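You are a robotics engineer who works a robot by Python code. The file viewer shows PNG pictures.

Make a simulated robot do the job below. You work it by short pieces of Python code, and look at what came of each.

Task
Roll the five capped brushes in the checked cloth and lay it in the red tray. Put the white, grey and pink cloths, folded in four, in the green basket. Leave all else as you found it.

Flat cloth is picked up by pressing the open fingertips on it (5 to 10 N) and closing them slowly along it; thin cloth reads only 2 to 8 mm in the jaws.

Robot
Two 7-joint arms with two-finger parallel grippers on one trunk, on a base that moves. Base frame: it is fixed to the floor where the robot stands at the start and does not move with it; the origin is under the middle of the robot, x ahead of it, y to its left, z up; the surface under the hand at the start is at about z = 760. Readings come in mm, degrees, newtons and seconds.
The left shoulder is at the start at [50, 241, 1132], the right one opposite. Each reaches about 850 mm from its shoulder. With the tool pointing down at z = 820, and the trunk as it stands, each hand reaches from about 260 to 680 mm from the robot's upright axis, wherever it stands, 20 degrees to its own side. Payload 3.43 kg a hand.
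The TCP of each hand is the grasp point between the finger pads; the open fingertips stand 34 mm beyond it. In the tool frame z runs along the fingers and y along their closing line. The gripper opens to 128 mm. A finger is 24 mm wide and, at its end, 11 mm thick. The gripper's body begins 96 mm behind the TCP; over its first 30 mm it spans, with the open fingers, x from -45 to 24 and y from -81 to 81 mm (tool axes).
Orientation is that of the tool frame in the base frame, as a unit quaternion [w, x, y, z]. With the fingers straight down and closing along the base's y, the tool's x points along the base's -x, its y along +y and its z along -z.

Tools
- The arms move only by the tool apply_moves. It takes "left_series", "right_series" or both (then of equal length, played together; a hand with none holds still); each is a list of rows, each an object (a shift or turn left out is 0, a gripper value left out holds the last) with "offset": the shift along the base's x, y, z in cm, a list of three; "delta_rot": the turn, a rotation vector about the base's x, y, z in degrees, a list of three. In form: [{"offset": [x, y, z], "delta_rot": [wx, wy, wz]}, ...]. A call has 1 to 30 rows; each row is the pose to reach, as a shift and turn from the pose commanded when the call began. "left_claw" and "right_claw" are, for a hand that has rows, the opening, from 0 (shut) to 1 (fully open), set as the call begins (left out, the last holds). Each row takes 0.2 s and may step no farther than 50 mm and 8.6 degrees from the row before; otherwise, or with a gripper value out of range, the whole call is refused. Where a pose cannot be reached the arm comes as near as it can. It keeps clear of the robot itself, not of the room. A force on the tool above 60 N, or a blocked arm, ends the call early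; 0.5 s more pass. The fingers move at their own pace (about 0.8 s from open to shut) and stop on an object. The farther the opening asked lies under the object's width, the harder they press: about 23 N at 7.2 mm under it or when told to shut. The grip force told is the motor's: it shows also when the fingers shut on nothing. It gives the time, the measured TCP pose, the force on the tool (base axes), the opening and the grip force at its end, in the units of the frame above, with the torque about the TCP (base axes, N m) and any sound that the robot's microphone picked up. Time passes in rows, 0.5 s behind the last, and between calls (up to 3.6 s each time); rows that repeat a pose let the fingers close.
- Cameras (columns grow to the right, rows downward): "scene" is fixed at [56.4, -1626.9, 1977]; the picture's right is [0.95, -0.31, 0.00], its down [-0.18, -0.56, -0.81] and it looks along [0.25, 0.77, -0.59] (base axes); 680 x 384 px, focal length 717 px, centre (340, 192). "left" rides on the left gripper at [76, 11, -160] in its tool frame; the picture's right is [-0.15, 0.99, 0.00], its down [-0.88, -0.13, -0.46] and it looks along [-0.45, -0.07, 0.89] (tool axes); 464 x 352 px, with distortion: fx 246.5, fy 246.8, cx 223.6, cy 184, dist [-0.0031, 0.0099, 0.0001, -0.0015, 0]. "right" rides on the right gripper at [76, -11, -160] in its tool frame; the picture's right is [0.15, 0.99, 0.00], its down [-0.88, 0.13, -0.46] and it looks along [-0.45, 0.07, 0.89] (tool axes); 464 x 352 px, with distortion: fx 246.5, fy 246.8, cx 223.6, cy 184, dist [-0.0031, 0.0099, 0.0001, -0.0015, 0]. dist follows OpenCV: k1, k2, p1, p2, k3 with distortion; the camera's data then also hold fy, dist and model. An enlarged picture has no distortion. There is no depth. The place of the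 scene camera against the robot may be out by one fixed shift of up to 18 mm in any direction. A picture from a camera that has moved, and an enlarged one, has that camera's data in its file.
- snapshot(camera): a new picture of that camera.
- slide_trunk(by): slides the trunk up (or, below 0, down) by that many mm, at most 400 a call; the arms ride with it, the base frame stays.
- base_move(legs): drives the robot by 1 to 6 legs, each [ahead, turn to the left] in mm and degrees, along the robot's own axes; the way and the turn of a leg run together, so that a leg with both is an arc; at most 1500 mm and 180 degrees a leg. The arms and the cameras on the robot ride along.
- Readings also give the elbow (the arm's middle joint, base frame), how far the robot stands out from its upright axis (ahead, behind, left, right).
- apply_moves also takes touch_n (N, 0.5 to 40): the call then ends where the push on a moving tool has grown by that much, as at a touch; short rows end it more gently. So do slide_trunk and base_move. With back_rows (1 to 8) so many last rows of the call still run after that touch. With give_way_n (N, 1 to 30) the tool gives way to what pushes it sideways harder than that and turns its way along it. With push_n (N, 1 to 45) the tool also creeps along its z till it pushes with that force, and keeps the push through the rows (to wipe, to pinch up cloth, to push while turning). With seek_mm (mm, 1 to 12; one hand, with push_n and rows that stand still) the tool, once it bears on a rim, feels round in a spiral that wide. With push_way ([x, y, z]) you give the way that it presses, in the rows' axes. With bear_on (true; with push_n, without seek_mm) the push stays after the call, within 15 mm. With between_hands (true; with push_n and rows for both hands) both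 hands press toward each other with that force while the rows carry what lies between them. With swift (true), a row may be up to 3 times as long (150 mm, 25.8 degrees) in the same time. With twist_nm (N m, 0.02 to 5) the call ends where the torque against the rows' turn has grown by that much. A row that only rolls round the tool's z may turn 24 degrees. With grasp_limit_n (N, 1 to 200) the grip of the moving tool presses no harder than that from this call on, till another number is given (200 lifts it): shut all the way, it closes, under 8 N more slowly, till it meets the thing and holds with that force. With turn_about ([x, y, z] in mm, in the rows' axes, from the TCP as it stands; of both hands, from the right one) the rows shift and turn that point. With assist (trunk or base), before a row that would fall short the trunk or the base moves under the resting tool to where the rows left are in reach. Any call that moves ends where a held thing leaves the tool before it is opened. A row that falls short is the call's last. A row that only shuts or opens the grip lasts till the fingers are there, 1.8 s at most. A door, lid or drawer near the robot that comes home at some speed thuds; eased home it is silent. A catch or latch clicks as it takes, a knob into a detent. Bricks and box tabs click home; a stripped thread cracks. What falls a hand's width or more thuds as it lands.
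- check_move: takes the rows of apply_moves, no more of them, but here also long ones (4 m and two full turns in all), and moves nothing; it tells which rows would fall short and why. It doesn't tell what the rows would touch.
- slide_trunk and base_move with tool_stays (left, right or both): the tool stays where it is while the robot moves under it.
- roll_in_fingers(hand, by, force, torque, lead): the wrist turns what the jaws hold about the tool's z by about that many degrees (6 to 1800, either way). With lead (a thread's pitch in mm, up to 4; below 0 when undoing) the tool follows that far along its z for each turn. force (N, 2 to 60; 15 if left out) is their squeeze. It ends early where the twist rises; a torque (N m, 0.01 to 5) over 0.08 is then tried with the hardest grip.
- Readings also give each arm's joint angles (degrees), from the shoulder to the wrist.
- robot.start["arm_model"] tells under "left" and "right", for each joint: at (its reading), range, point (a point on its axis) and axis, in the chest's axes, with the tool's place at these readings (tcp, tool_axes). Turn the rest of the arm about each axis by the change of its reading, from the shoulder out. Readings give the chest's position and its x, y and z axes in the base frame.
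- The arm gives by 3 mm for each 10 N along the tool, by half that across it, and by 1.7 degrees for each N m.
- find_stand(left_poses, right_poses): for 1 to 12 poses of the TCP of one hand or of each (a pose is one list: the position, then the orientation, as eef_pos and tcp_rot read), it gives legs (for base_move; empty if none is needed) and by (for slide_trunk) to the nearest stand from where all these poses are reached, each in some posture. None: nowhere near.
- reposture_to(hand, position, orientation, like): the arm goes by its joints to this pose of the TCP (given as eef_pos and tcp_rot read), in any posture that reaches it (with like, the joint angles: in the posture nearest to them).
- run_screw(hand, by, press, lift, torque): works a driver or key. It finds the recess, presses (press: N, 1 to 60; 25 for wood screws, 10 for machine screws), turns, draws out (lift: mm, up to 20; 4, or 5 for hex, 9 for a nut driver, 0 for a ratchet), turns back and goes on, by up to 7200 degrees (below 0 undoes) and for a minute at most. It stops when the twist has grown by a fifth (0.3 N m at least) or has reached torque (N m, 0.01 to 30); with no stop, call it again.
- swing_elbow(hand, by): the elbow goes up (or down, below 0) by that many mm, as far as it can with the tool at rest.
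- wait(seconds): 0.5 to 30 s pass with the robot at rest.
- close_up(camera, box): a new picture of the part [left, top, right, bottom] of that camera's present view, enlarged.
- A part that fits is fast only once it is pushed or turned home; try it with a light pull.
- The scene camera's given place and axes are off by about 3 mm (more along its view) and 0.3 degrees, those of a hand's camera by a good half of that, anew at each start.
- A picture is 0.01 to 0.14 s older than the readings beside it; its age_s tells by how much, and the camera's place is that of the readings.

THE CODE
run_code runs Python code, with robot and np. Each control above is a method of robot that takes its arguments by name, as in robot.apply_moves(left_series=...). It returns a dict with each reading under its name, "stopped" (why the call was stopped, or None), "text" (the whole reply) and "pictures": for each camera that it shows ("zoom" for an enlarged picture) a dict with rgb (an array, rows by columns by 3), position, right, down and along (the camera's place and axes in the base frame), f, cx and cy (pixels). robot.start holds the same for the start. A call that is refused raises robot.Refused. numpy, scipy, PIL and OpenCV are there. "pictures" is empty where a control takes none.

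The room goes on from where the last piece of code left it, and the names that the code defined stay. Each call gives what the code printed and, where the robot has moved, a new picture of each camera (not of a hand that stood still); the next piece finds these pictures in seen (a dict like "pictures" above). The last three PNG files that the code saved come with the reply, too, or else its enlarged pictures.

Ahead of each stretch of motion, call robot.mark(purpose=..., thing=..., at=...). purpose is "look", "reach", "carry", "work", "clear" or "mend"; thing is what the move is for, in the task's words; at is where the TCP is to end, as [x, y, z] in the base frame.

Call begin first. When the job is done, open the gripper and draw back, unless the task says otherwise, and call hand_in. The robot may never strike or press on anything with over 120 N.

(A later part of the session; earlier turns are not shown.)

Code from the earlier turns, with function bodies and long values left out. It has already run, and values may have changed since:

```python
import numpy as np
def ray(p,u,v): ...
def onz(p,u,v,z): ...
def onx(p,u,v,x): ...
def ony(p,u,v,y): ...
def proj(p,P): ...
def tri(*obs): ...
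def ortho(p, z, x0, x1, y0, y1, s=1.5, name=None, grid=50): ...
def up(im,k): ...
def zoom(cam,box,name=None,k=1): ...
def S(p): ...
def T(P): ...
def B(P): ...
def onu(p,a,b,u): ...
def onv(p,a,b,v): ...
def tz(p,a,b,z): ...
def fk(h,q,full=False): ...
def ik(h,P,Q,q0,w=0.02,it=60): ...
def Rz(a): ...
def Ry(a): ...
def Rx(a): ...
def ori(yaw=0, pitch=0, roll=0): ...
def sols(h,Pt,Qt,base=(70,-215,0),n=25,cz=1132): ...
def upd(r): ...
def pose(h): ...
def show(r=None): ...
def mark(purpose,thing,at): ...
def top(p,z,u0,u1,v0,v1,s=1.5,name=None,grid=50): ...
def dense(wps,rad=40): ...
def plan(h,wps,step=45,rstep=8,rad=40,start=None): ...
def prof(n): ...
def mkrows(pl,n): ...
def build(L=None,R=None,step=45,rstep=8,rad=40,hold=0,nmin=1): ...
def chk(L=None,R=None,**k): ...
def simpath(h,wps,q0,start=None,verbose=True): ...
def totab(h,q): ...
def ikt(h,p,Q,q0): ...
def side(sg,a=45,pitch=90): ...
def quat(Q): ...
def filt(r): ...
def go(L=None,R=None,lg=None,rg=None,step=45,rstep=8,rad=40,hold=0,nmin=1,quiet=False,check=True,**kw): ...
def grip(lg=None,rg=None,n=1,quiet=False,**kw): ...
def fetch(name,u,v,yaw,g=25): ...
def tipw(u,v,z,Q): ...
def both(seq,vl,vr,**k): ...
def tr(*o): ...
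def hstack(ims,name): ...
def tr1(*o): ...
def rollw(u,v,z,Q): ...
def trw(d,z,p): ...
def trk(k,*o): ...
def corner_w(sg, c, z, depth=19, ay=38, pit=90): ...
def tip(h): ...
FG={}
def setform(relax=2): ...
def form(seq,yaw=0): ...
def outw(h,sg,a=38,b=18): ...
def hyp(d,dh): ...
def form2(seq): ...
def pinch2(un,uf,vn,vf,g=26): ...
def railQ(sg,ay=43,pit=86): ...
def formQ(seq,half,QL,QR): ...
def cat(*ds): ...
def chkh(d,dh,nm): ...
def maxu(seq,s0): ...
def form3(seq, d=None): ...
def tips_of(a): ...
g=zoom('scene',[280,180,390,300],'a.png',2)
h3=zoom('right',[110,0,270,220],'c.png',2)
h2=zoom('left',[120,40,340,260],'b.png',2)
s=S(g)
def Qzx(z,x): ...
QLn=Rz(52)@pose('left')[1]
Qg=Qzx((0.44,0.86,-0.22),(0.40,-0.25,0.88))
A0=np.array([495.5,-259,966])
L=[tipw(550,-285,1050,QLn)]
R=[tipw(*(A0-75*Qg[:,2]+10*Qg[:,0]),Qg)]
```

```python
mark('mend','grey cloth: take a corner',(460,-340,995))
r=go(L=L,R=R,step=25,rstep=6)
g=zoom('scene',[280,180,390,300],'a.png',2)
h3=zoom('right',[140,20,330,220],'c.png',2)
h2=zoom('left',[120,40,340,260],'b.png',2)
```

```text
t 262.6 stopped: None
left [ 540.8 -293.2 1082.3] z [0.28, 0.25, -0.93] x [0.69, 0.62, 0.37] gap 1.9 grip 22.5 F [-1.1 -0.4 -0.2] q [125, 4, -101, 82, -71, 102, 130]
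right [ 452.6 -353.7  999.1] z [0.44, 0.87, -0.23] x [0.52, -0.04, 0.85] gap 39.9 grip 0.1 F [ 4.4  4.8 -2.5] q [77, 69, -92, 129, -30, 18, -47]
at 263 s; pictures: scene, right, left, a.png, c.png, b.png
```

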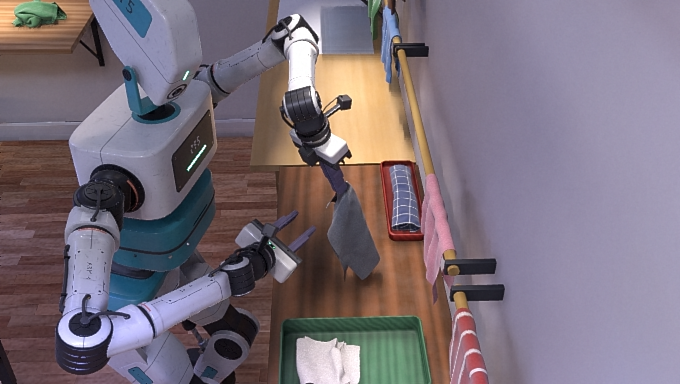

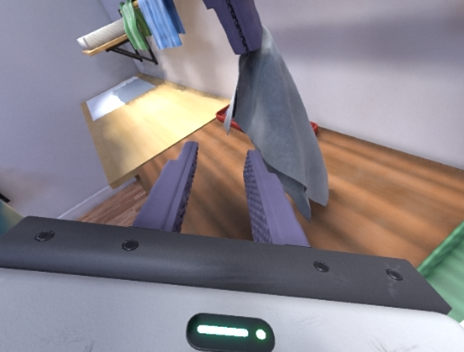

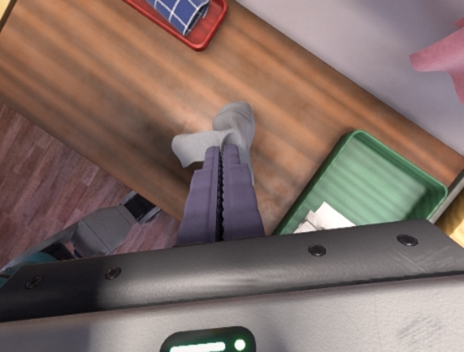

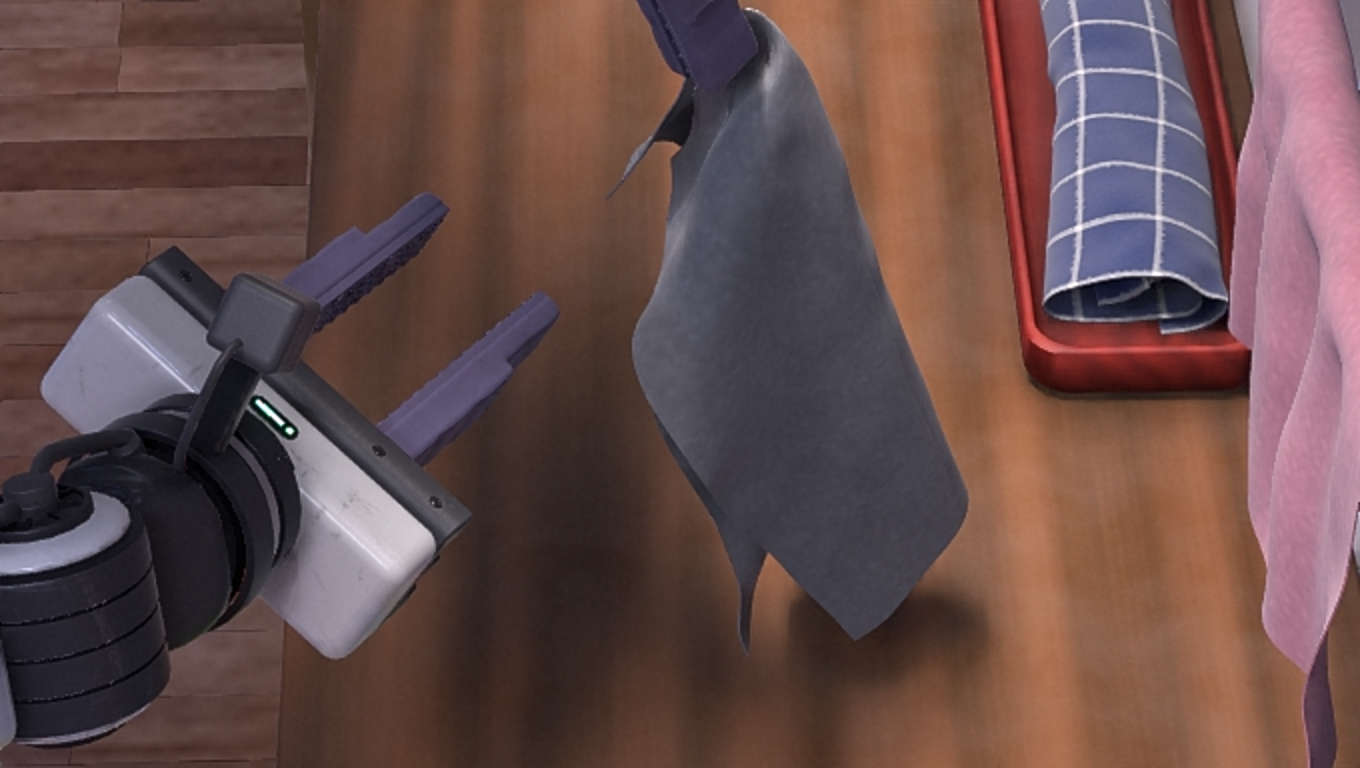

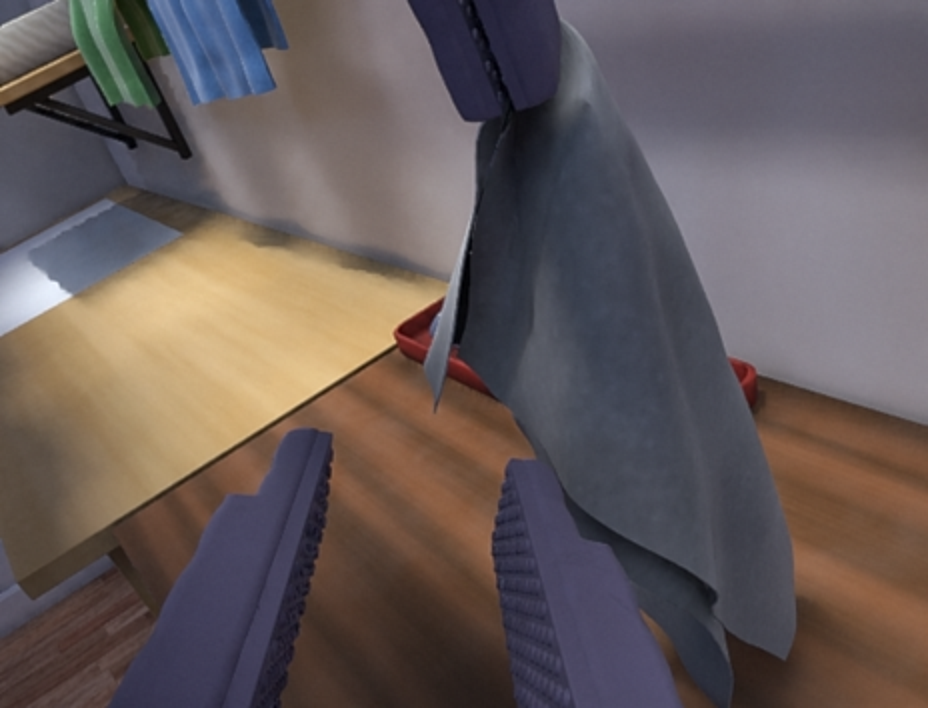

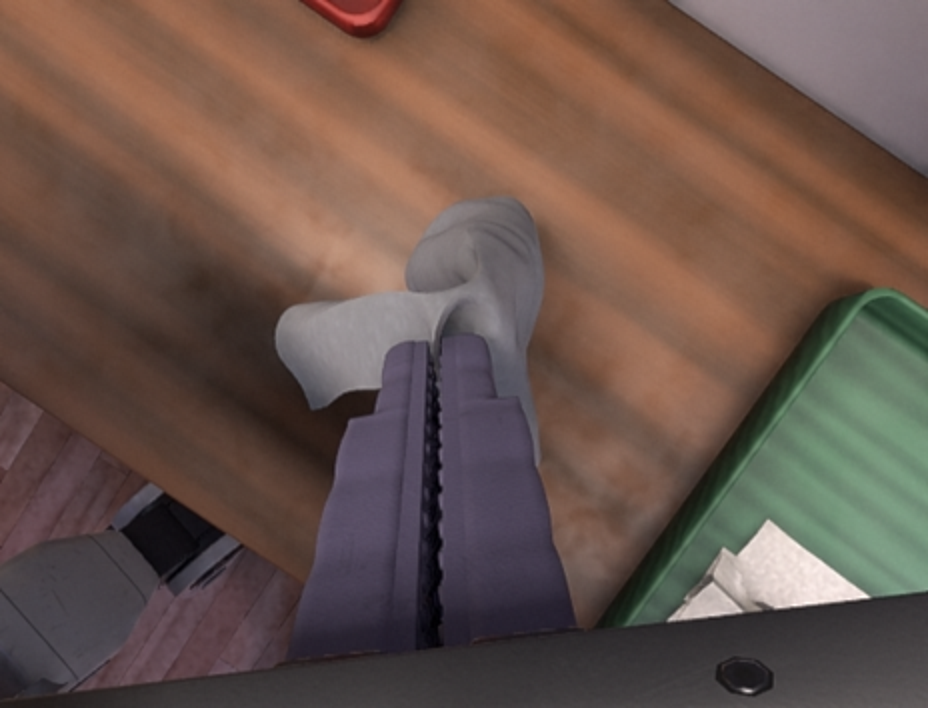

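```python
print('A',tr((S(g),608,198),(h3,435,413),(h2,313,410)))
g=zoom('scene',[280,180,390,300],'a.png',2)
h3=zoom('right',[140,20,330,220],'c.png',2)
h2=zoom('left',[120,40,340,260],'b.png',2)
```

```text
A (array([ 512.2, -242.9,  960.7]), [1.5, 2.6, 1.7])
at 263 s; pictures: a.png, c.png, b.png
```

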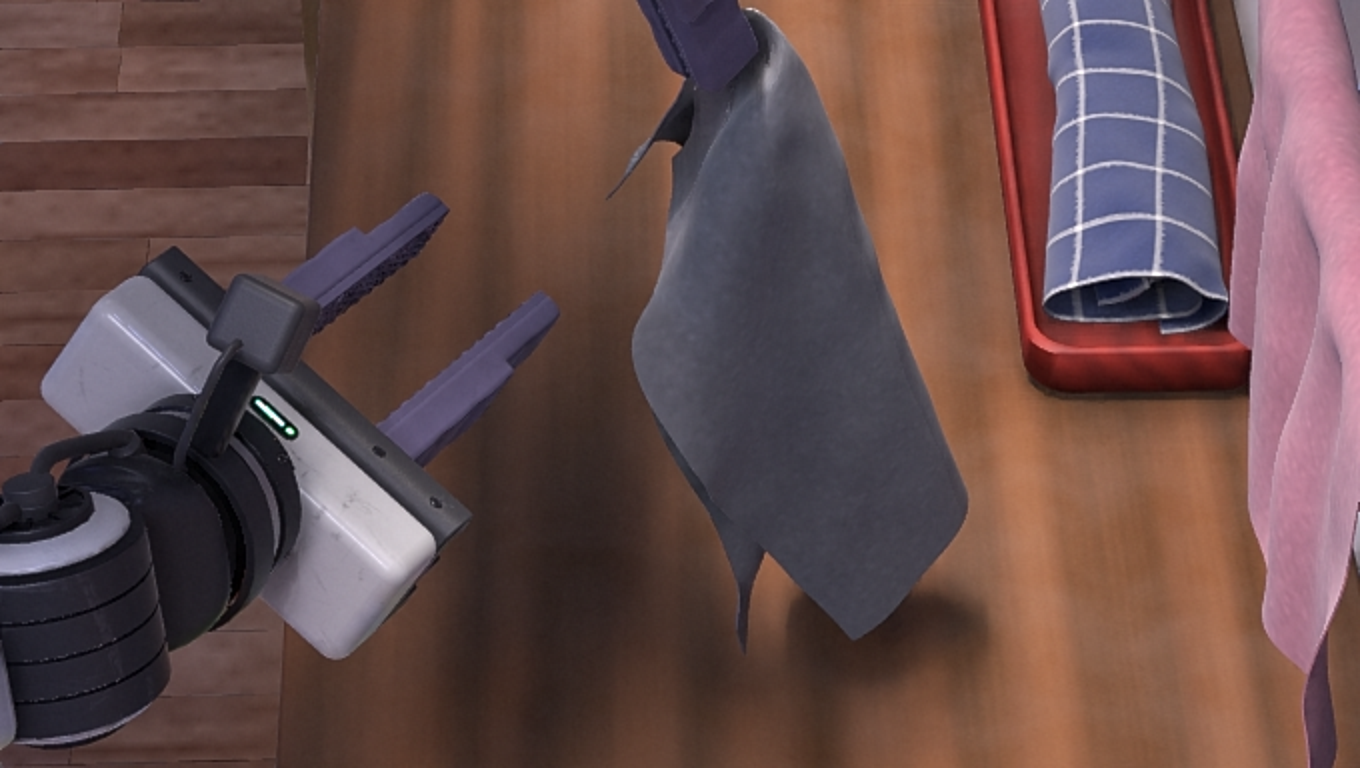

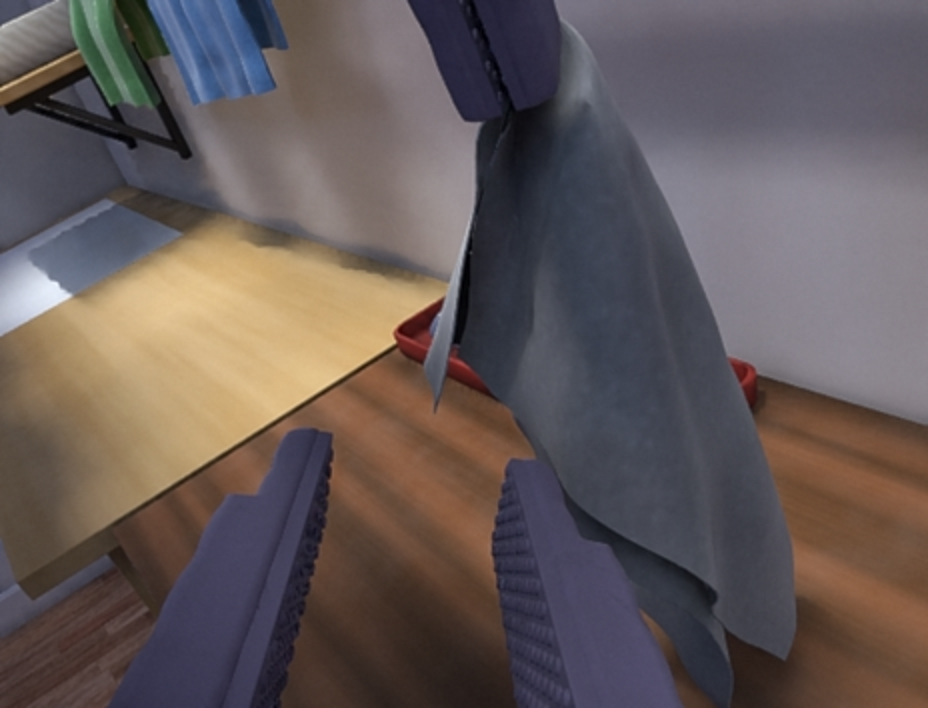

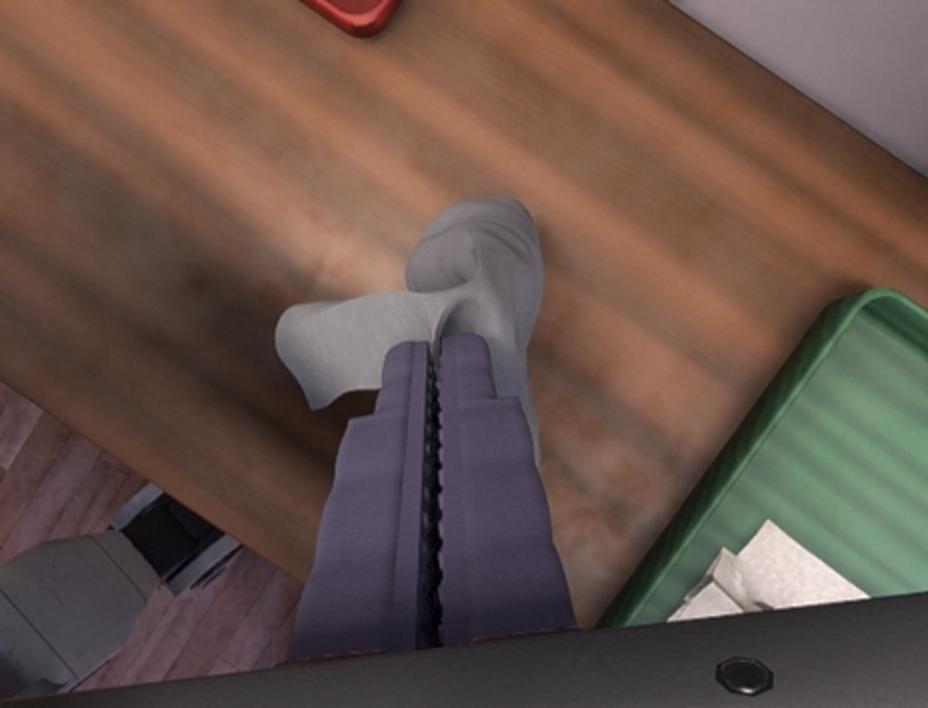

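```python
A=np.array([512.2,-242.9,960.7]); Qg=Qzx((0.42,0.88,-0.2),(0.45,-0.05,0.89))
tg=A+19*Qg[:,2]+11*Qg[:,0]
r=go(R=[tipw(*(tg-50*Qg[:,2]),Qg),tipw(*tg,Qg)],rg=28,step=25,rad=15,quiet=True)
h3=zoom('right',[140,60,310,220],'b.png',2)
grip(rg=0,n=3)
g=zoom('scene',[280,180,390,300],'a.png',2)
h3=zoom('right',[140,60,310,220],'c.png',2)
```

```text
t 265.9 stopped: None
left [ 540.7 -293.1 1082.3] z [0.28, 0.25, -0.93] x [0.69, 0.62, 0.38] gap 1.9 grip 22.9 F [-1.2 -0.   0.2] q [125, 4, -101, 82, -71, 102, 130]
right [ 510.7 -256.1  973. ] z [0.43, 0.88, -0.2] x [0.47, -0.02, 0.88] gap 1.9 grip 22.8 F [-0.3  5.3 -0.1] q [79, 45, -98, 118, -30, 5, -50]
at 266 s; pictures: scene, right, b.png, a.png, c.png
```

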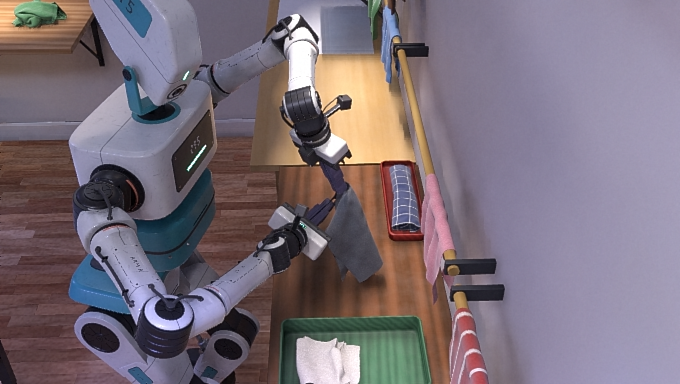

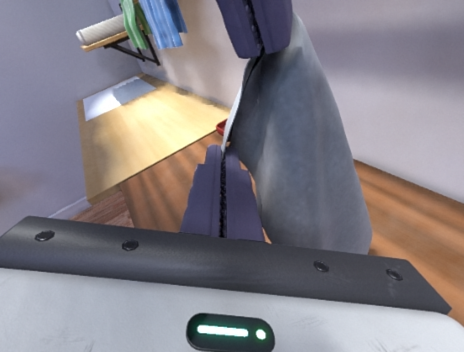

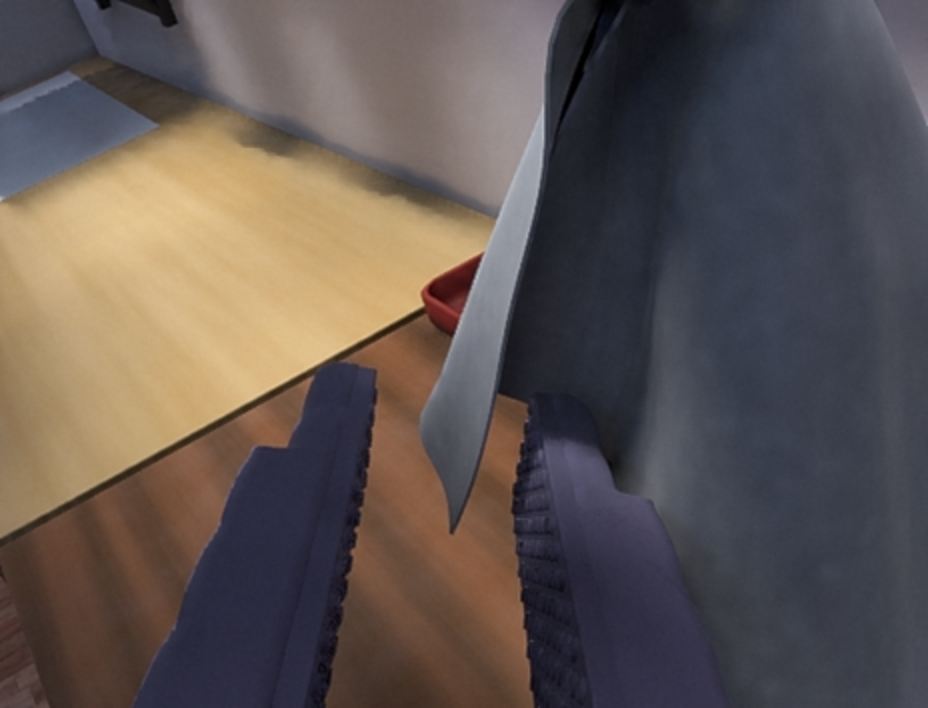

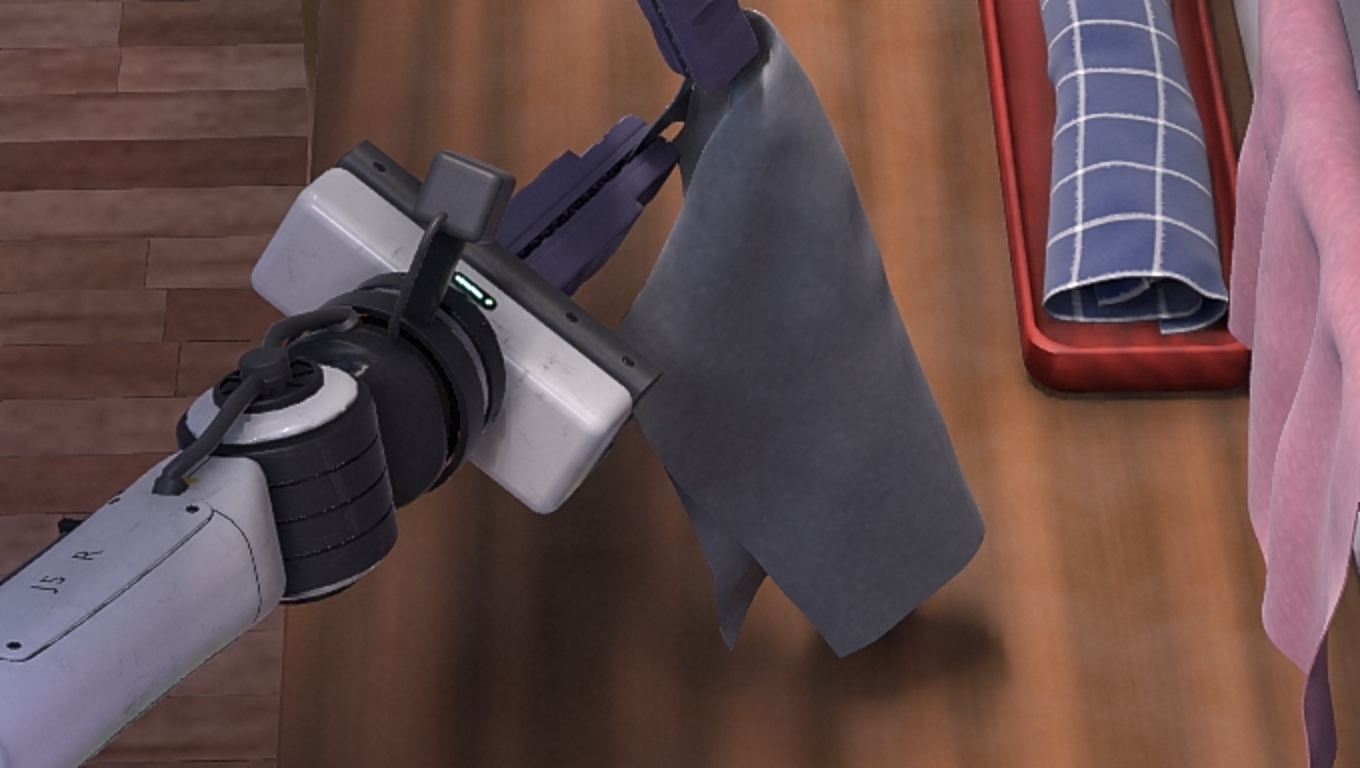

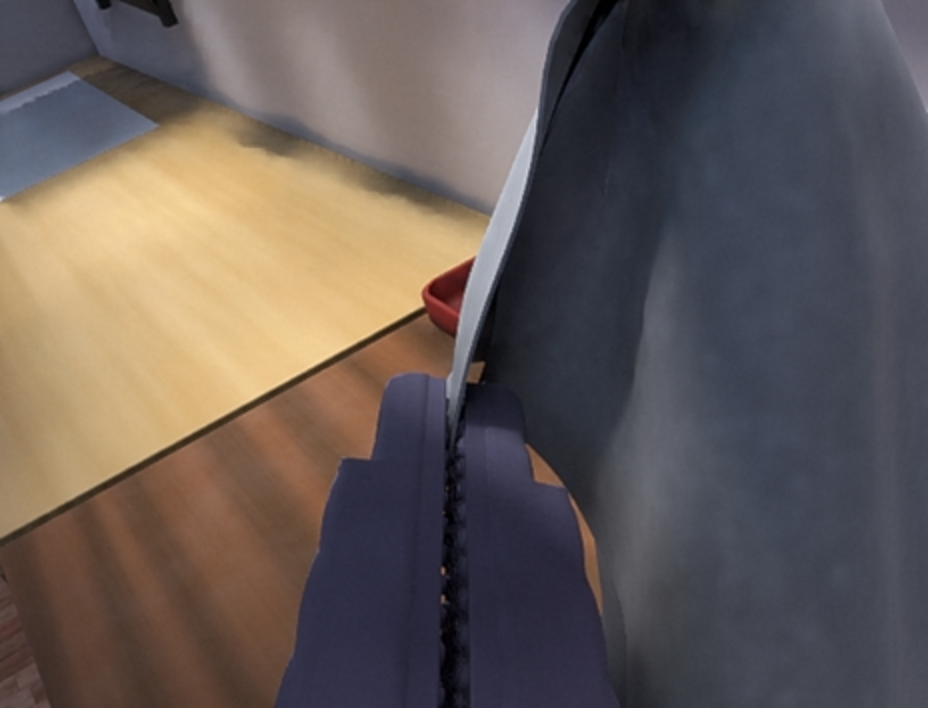

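```python
QRs=Ry(83)@FG['QR']
QLp=railQ(1,60,75)
L=[tipw(540,-215,1075,Rz(25)@ori(180,25,-15)),tipw(480,-140,935,QLp)]
R=[tipw(525,-295,995,Qzx((0.33,0.88,-0.33),(0.7,0,0.7))),tipw(535,-335,1125,Ry(70)@FG['QR'])]
chk(L=L,R=R,step=40)
```

```text
rows 16
left hand would fall short: row 7, 8, 9, 10, 11, 12, 13, 14, 15, 16 (row 7: joint 4 at its end (1 is at the shoulder); short by 5.0 mm and 2.0 degrees; the last pose is in reach with the trunk moved by 50.0 mm; with assist the robot looks for a place from which the rows are in reach)
at 266 s; pictures: scene
```

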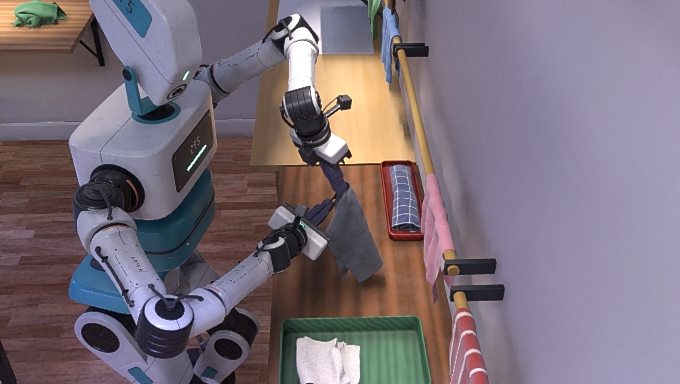

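```python
for ay,uu,vv in[(80,545,-190),(70,560,-200),(85,530,-180)]:
    QLp=railQ(1,ay,72)
    L=[tipw(565,-225,1070,Rz(20)@ori(180,15,-20)),tipw(uu,vv,930,QLp)]
    R=[tipw(535,-300,995,Qzx((0.33,0.88,-0.33),(0.7,0,0.7))),tipw(565,-370,1125,Ry(70)@FG['QR'])]
    chk(L=L,R=R,step=40)
```

```text
rows 19
every row is in reach
rows 18
left hand would fall short: row 13 (row 13: joint 4 at its end (1 is at the shoulder); short by 14.0 mm and 8.0 degrees; another posture of the arm reaches the last pose; with assist the robot looks for a place from which the rows are in reach)
rows 19
every row is in reach
at 266 s; pictures: scene
```

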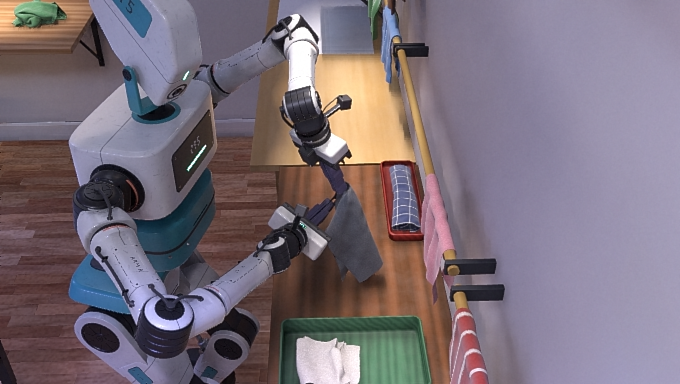

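```python
QLp=railQ(1,82,72)
L=[tipw(565,-225,1070,Rz(20)@ori(180,15,-20)),tipw(545,-195,930,QLp)]
mark('mend','grey cloth: take the second corner',(545,-170,940))
grip(lg=34,n=1,quiet=True)
r=go(L=L,R=R,step=40)
g=zoom('scene',[280,180,430,330],'a.png',2)
h2=zoom('left',[100,0,360,240],'b.png',2)
```

```text
t 271.6 stopped: None
left [ 540.8 -163.4  941.3] z [0.14, -0.94, -0.31] x [0.04, -0.31, 0.95] gap 33.8 grip 0.2 F [ 0.9 -1.6  2.1] q [73, 82, -95, 124, -21, 21, -91]
right [ 558.5 -392.9 1149.4] z [0.19, 0.67, -0.72] x [0.95, 0.05, 0.29] gap 1.9 grip 22.6 F [ 2.6  3.7 -1.2] q [131, 35, -118, 82, -22, 65, 8]
at 272 s; pictures: scene, right, left, a.png, b.png
```

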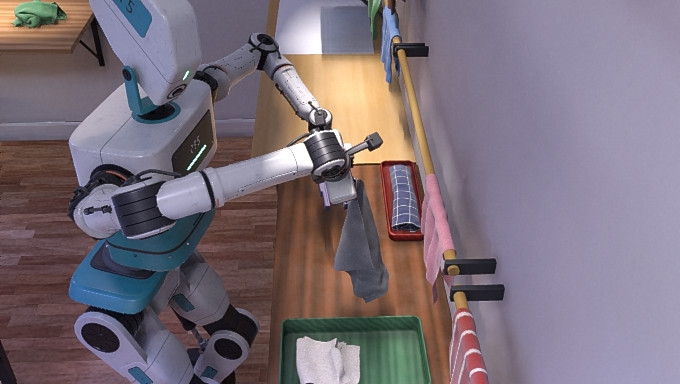

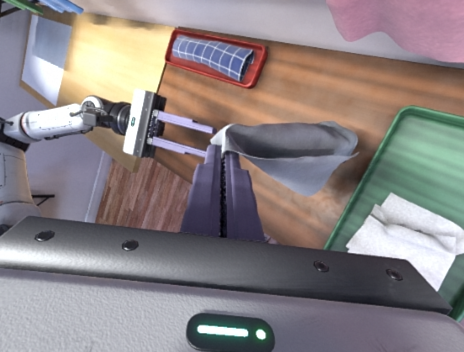

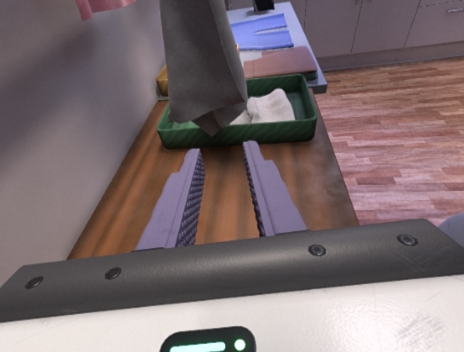

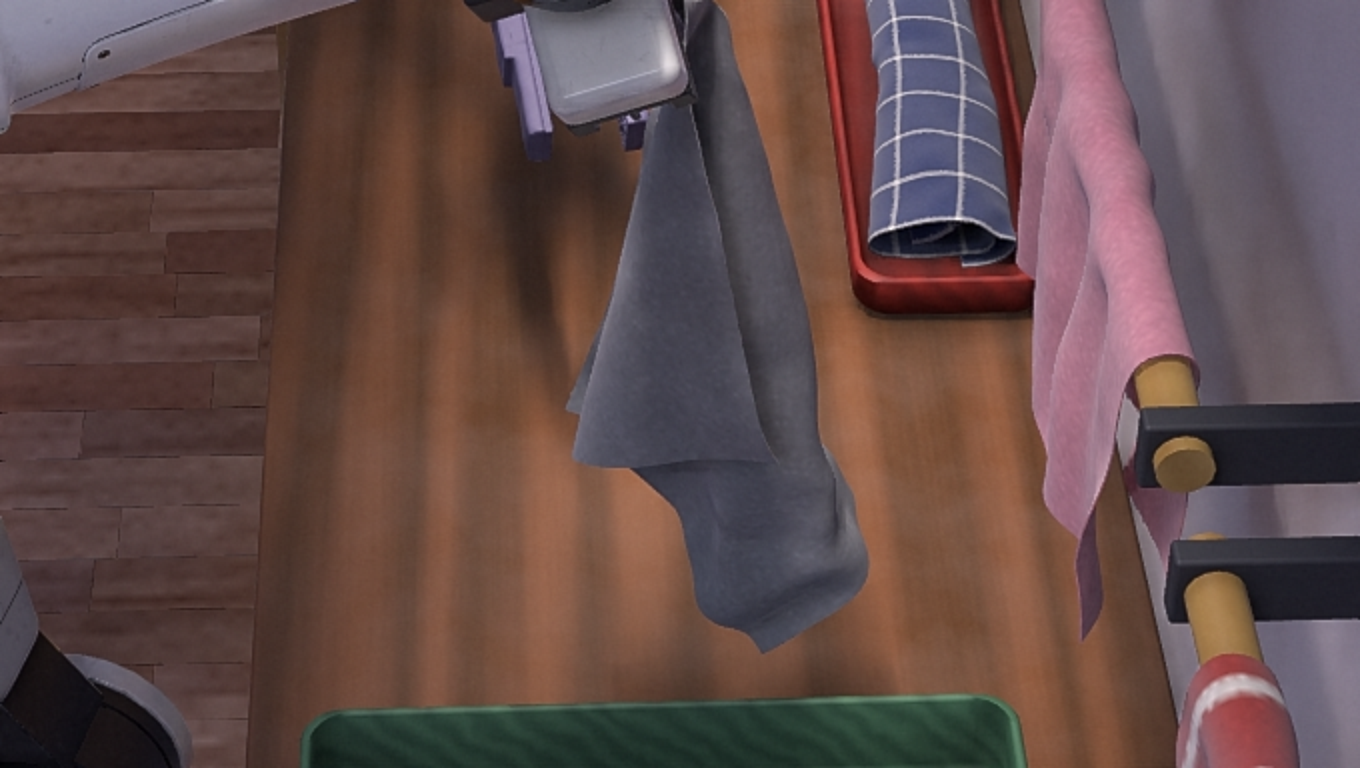

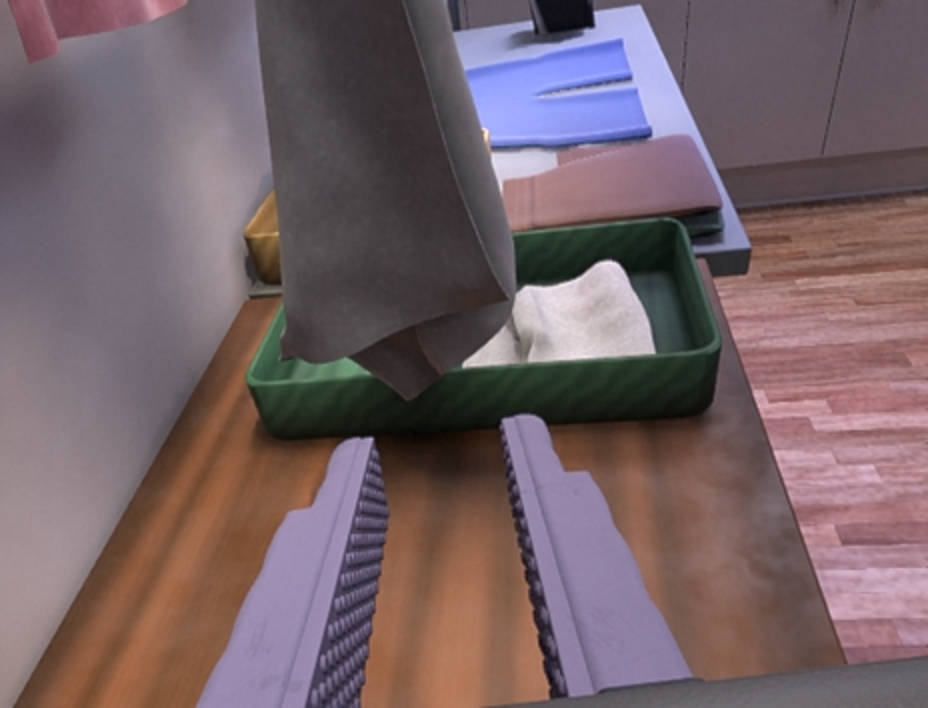

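```python
g=zoom('scene',[320,210,410,310],'a.png',2)
h2=zoom('left',[150,20,270,150],'b.png',2)
h3=zoom('right',[200,100,380,220],'c.png',2)
```

```text
at 276 s; pictures: a.png, b.png, c.png
```

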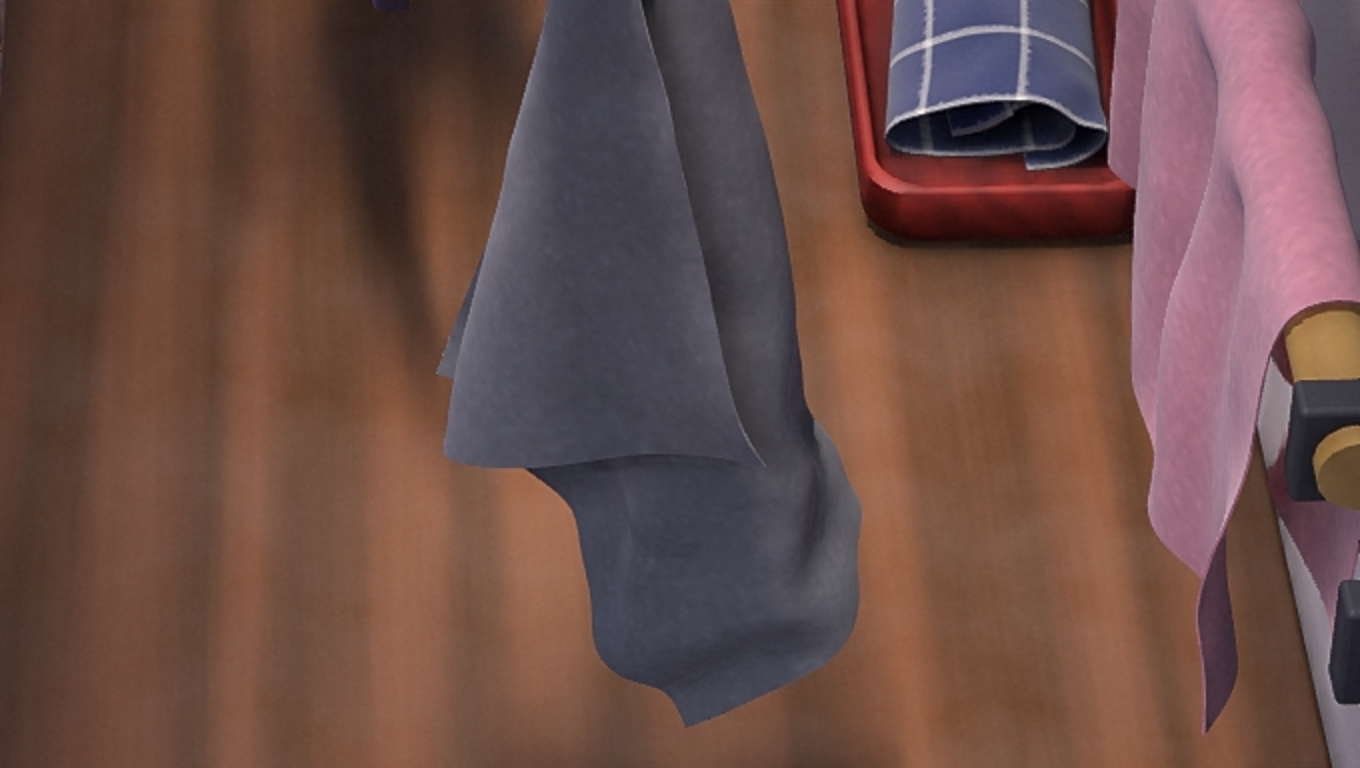

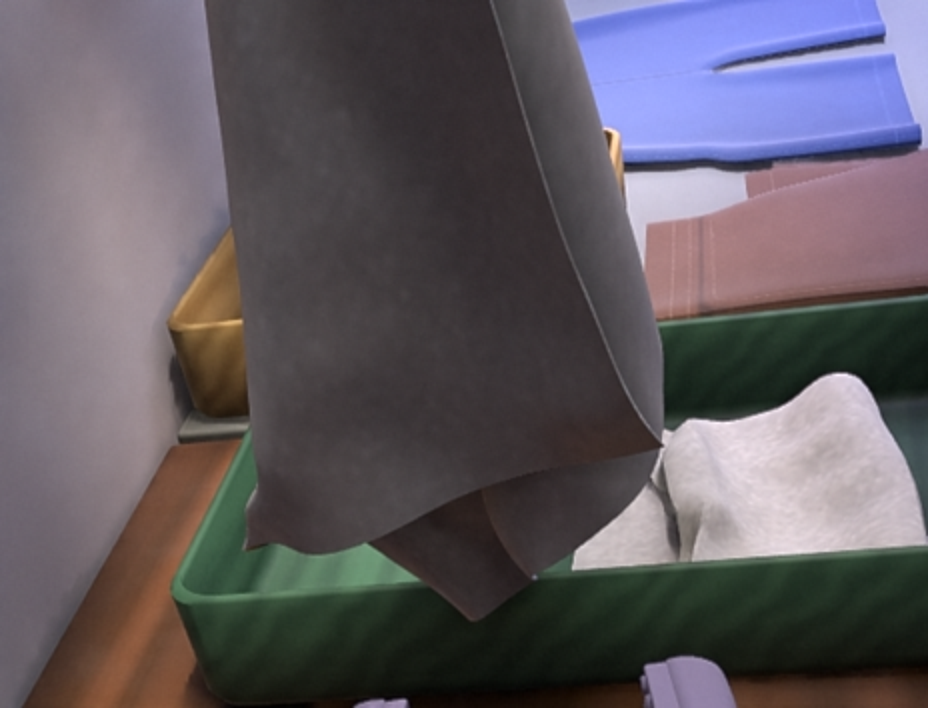

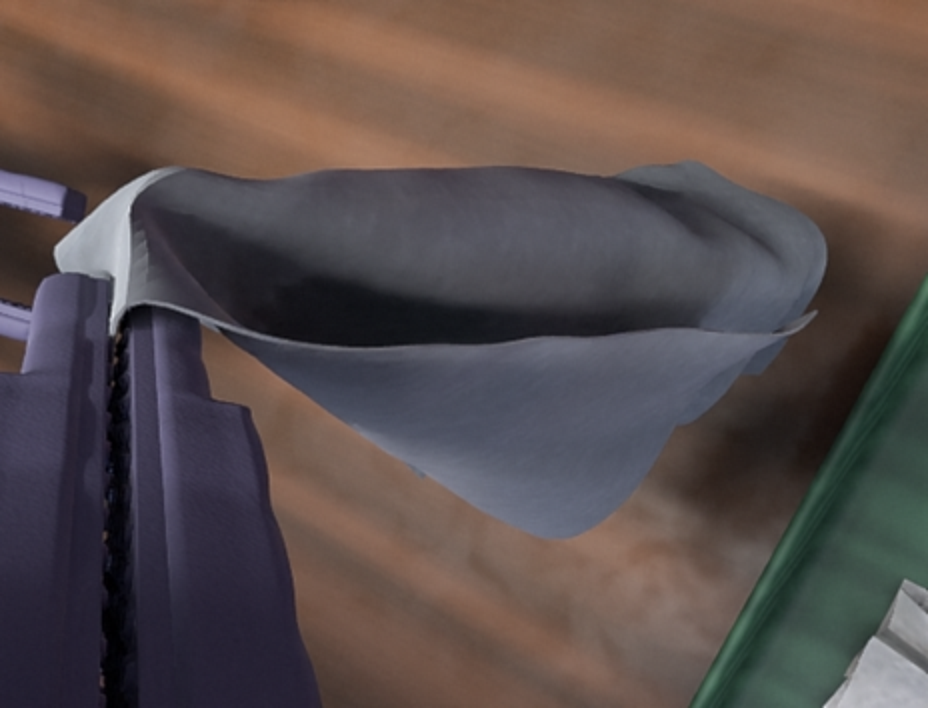

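```python
s=S(g)
print('D',tr((s,437,373),(h2,662,445),(h3,422,476)))
print('B',tr((s,766,466),(h3,817,311)))
print('flareB',tr((s,445,455),(h3,562,539)))
print('C',tr((s,687,726),(h2,474,621)))
print('Dflap far',tr((s,858,510),(h2,247,547),(h3,690,162)))
print(tip('right'))
for px in[(620,382),(575,275),(530,140),(492,0)]: print([onv(h2,px[0]/2,px[1]/2,v).round(0).tolist() for v in(-345,)])
for px in[(570,463),(480,490),(370,542)]: print([onv(h2,px[0]/2,px[1]/2,v).round(0).tolist() for v in(-345,)])
```

```text
D (array([ 532.7, -342.5,  902.4]), [2.9, 1.5, 2.4])
B (array([ 621.1, -427.5,  937. ]), [0.3, 0.3])
flareB (array([ 534.6, -389.7,  908.7]), [2.3, 2.3])
C (array([ 603.4, -405.6,  814.6]), [0.6, 0.6])
Dflap far (array([ 655. , -366.5,  868.4]), [4.2, 2.4, 3.8])
[ 564.9 -370.1 1125. ]
[[542.0, -345.0, 919.0]]
[[550.0, -345.0, 945.0]]
[[556.0, -345.0, 973.0]]
[[560.0, -345.0, 999.0]]
[[557.0, -345.0, 900.0]]
[[580.0, -345.0, 895.0]]
[[612.0, -345.0, 882.0]]
at 276 s; pictures: none, as the robot has not moved
```

```python
Qr2=Rz(-76)@Ry(8)@pose('right')[1]
R=[tipw(560,-325,1125,Qr2)]
Qd=Qzx((0.2,-0.95,-0.24),(-0.02,-0.25,0.97))
D0=np.array([560,-325,1125])+Rz(-76)@np.array([-32,27.6,-223]); print(D0)
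L=[tipw(*(D0-80*Qd[:,2]+11*Qd[:,0]),Qd)]
chk(L=L,R=R,step=25,rstep=6)
```

```text
[ 579.  -287.3  902. ]
rows 14
every row is in reach
at 276 s; pictures: scene
```

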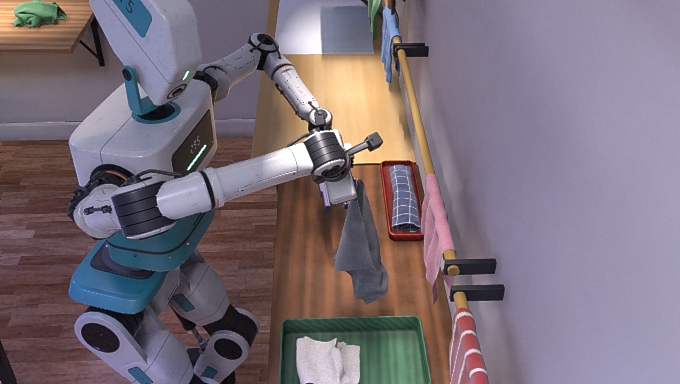

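```python
r=go(L=L,R=R,lg=28,step=25,rstep=6)
g=zoom('scene',[300,190,410,320],'a.png',2)
h2=zoom('left',[150,20,300,190],'b.png',2)
```

```text
t 278.8 stopped: None
left [ 555.3 -181.9  939. ] z [0.2, -0.95, -0.24] x [-0.02, -0.25, 0.97] gap 27.7 grip 0.0 F [ 1.4 -1.   1.3] q [63, 78, -88, 122, -8, 16, -109]
right [ 537.3 -328.3 1150. ] z [0.67, 0.07, -0.74] x [0.28, -0.95, 0.16] gap 1.9 grip 22.9 F [-0.5  2.1  1. ] q [164, 13, -131, 113, -61, 37, 136]
at 279 s; pictures: scene, right, left, a.png, b.png
```

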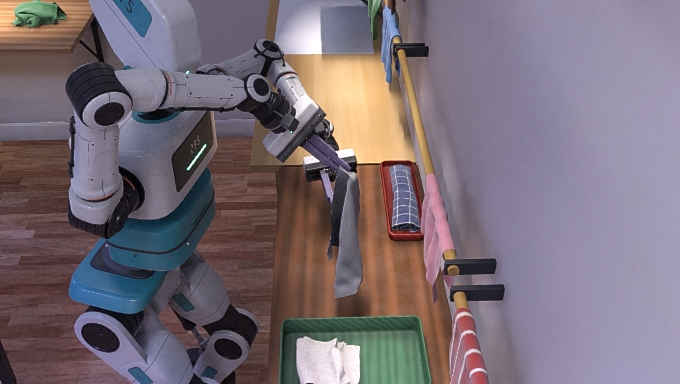

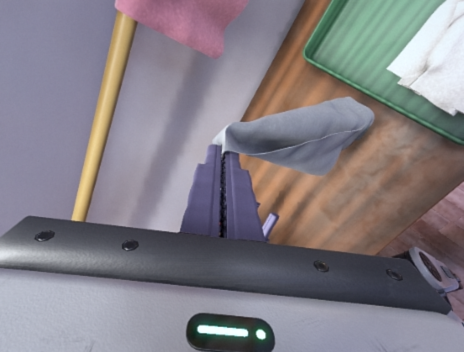

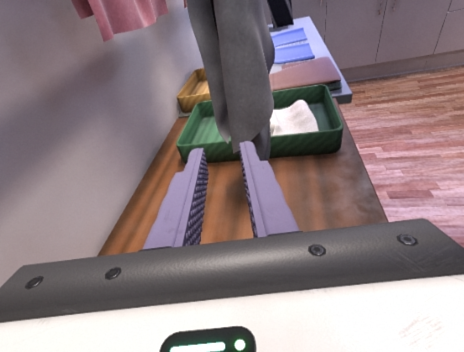

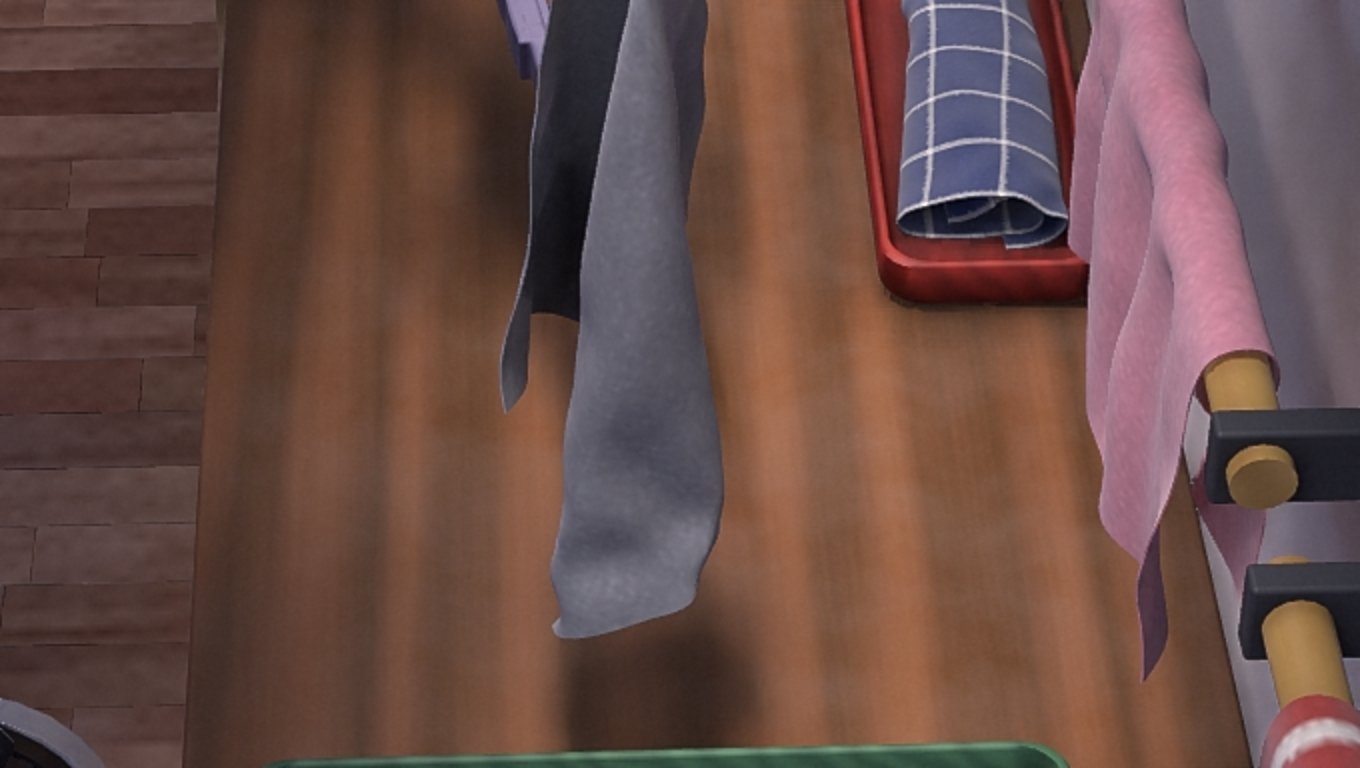

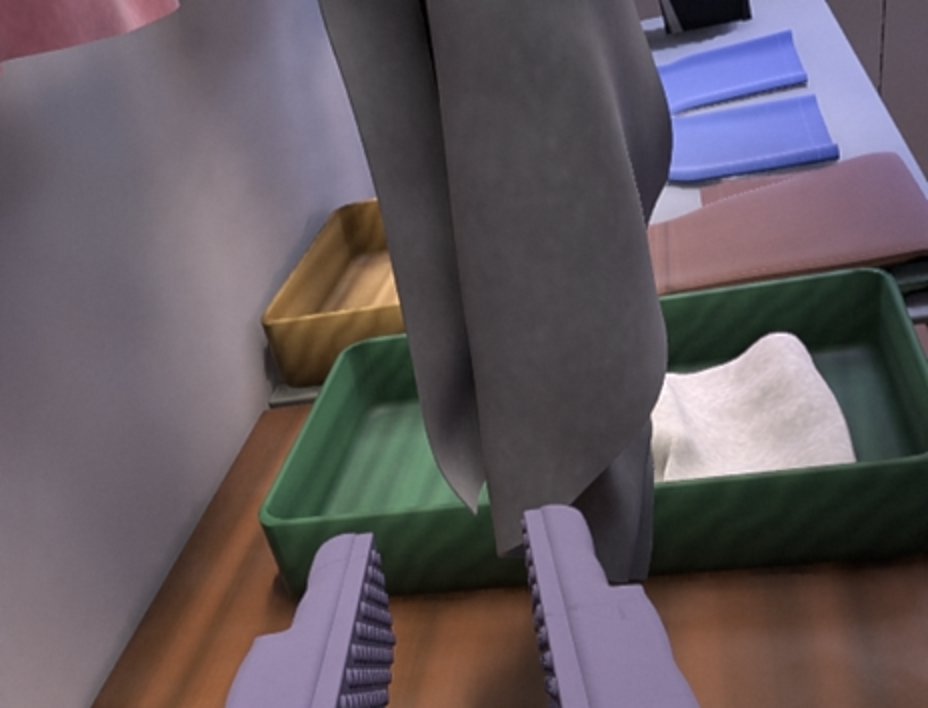

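```python
g=zoom('scene',[300,190,410,320],'a.png',2)
h2=zoom('left',[150,20,300,190],'b.png',2)
h3=zoom('right',[200,70,400,220],'c.png',2)
```

```text
at 279 s; pictures: a.png, b.png, c.png
```

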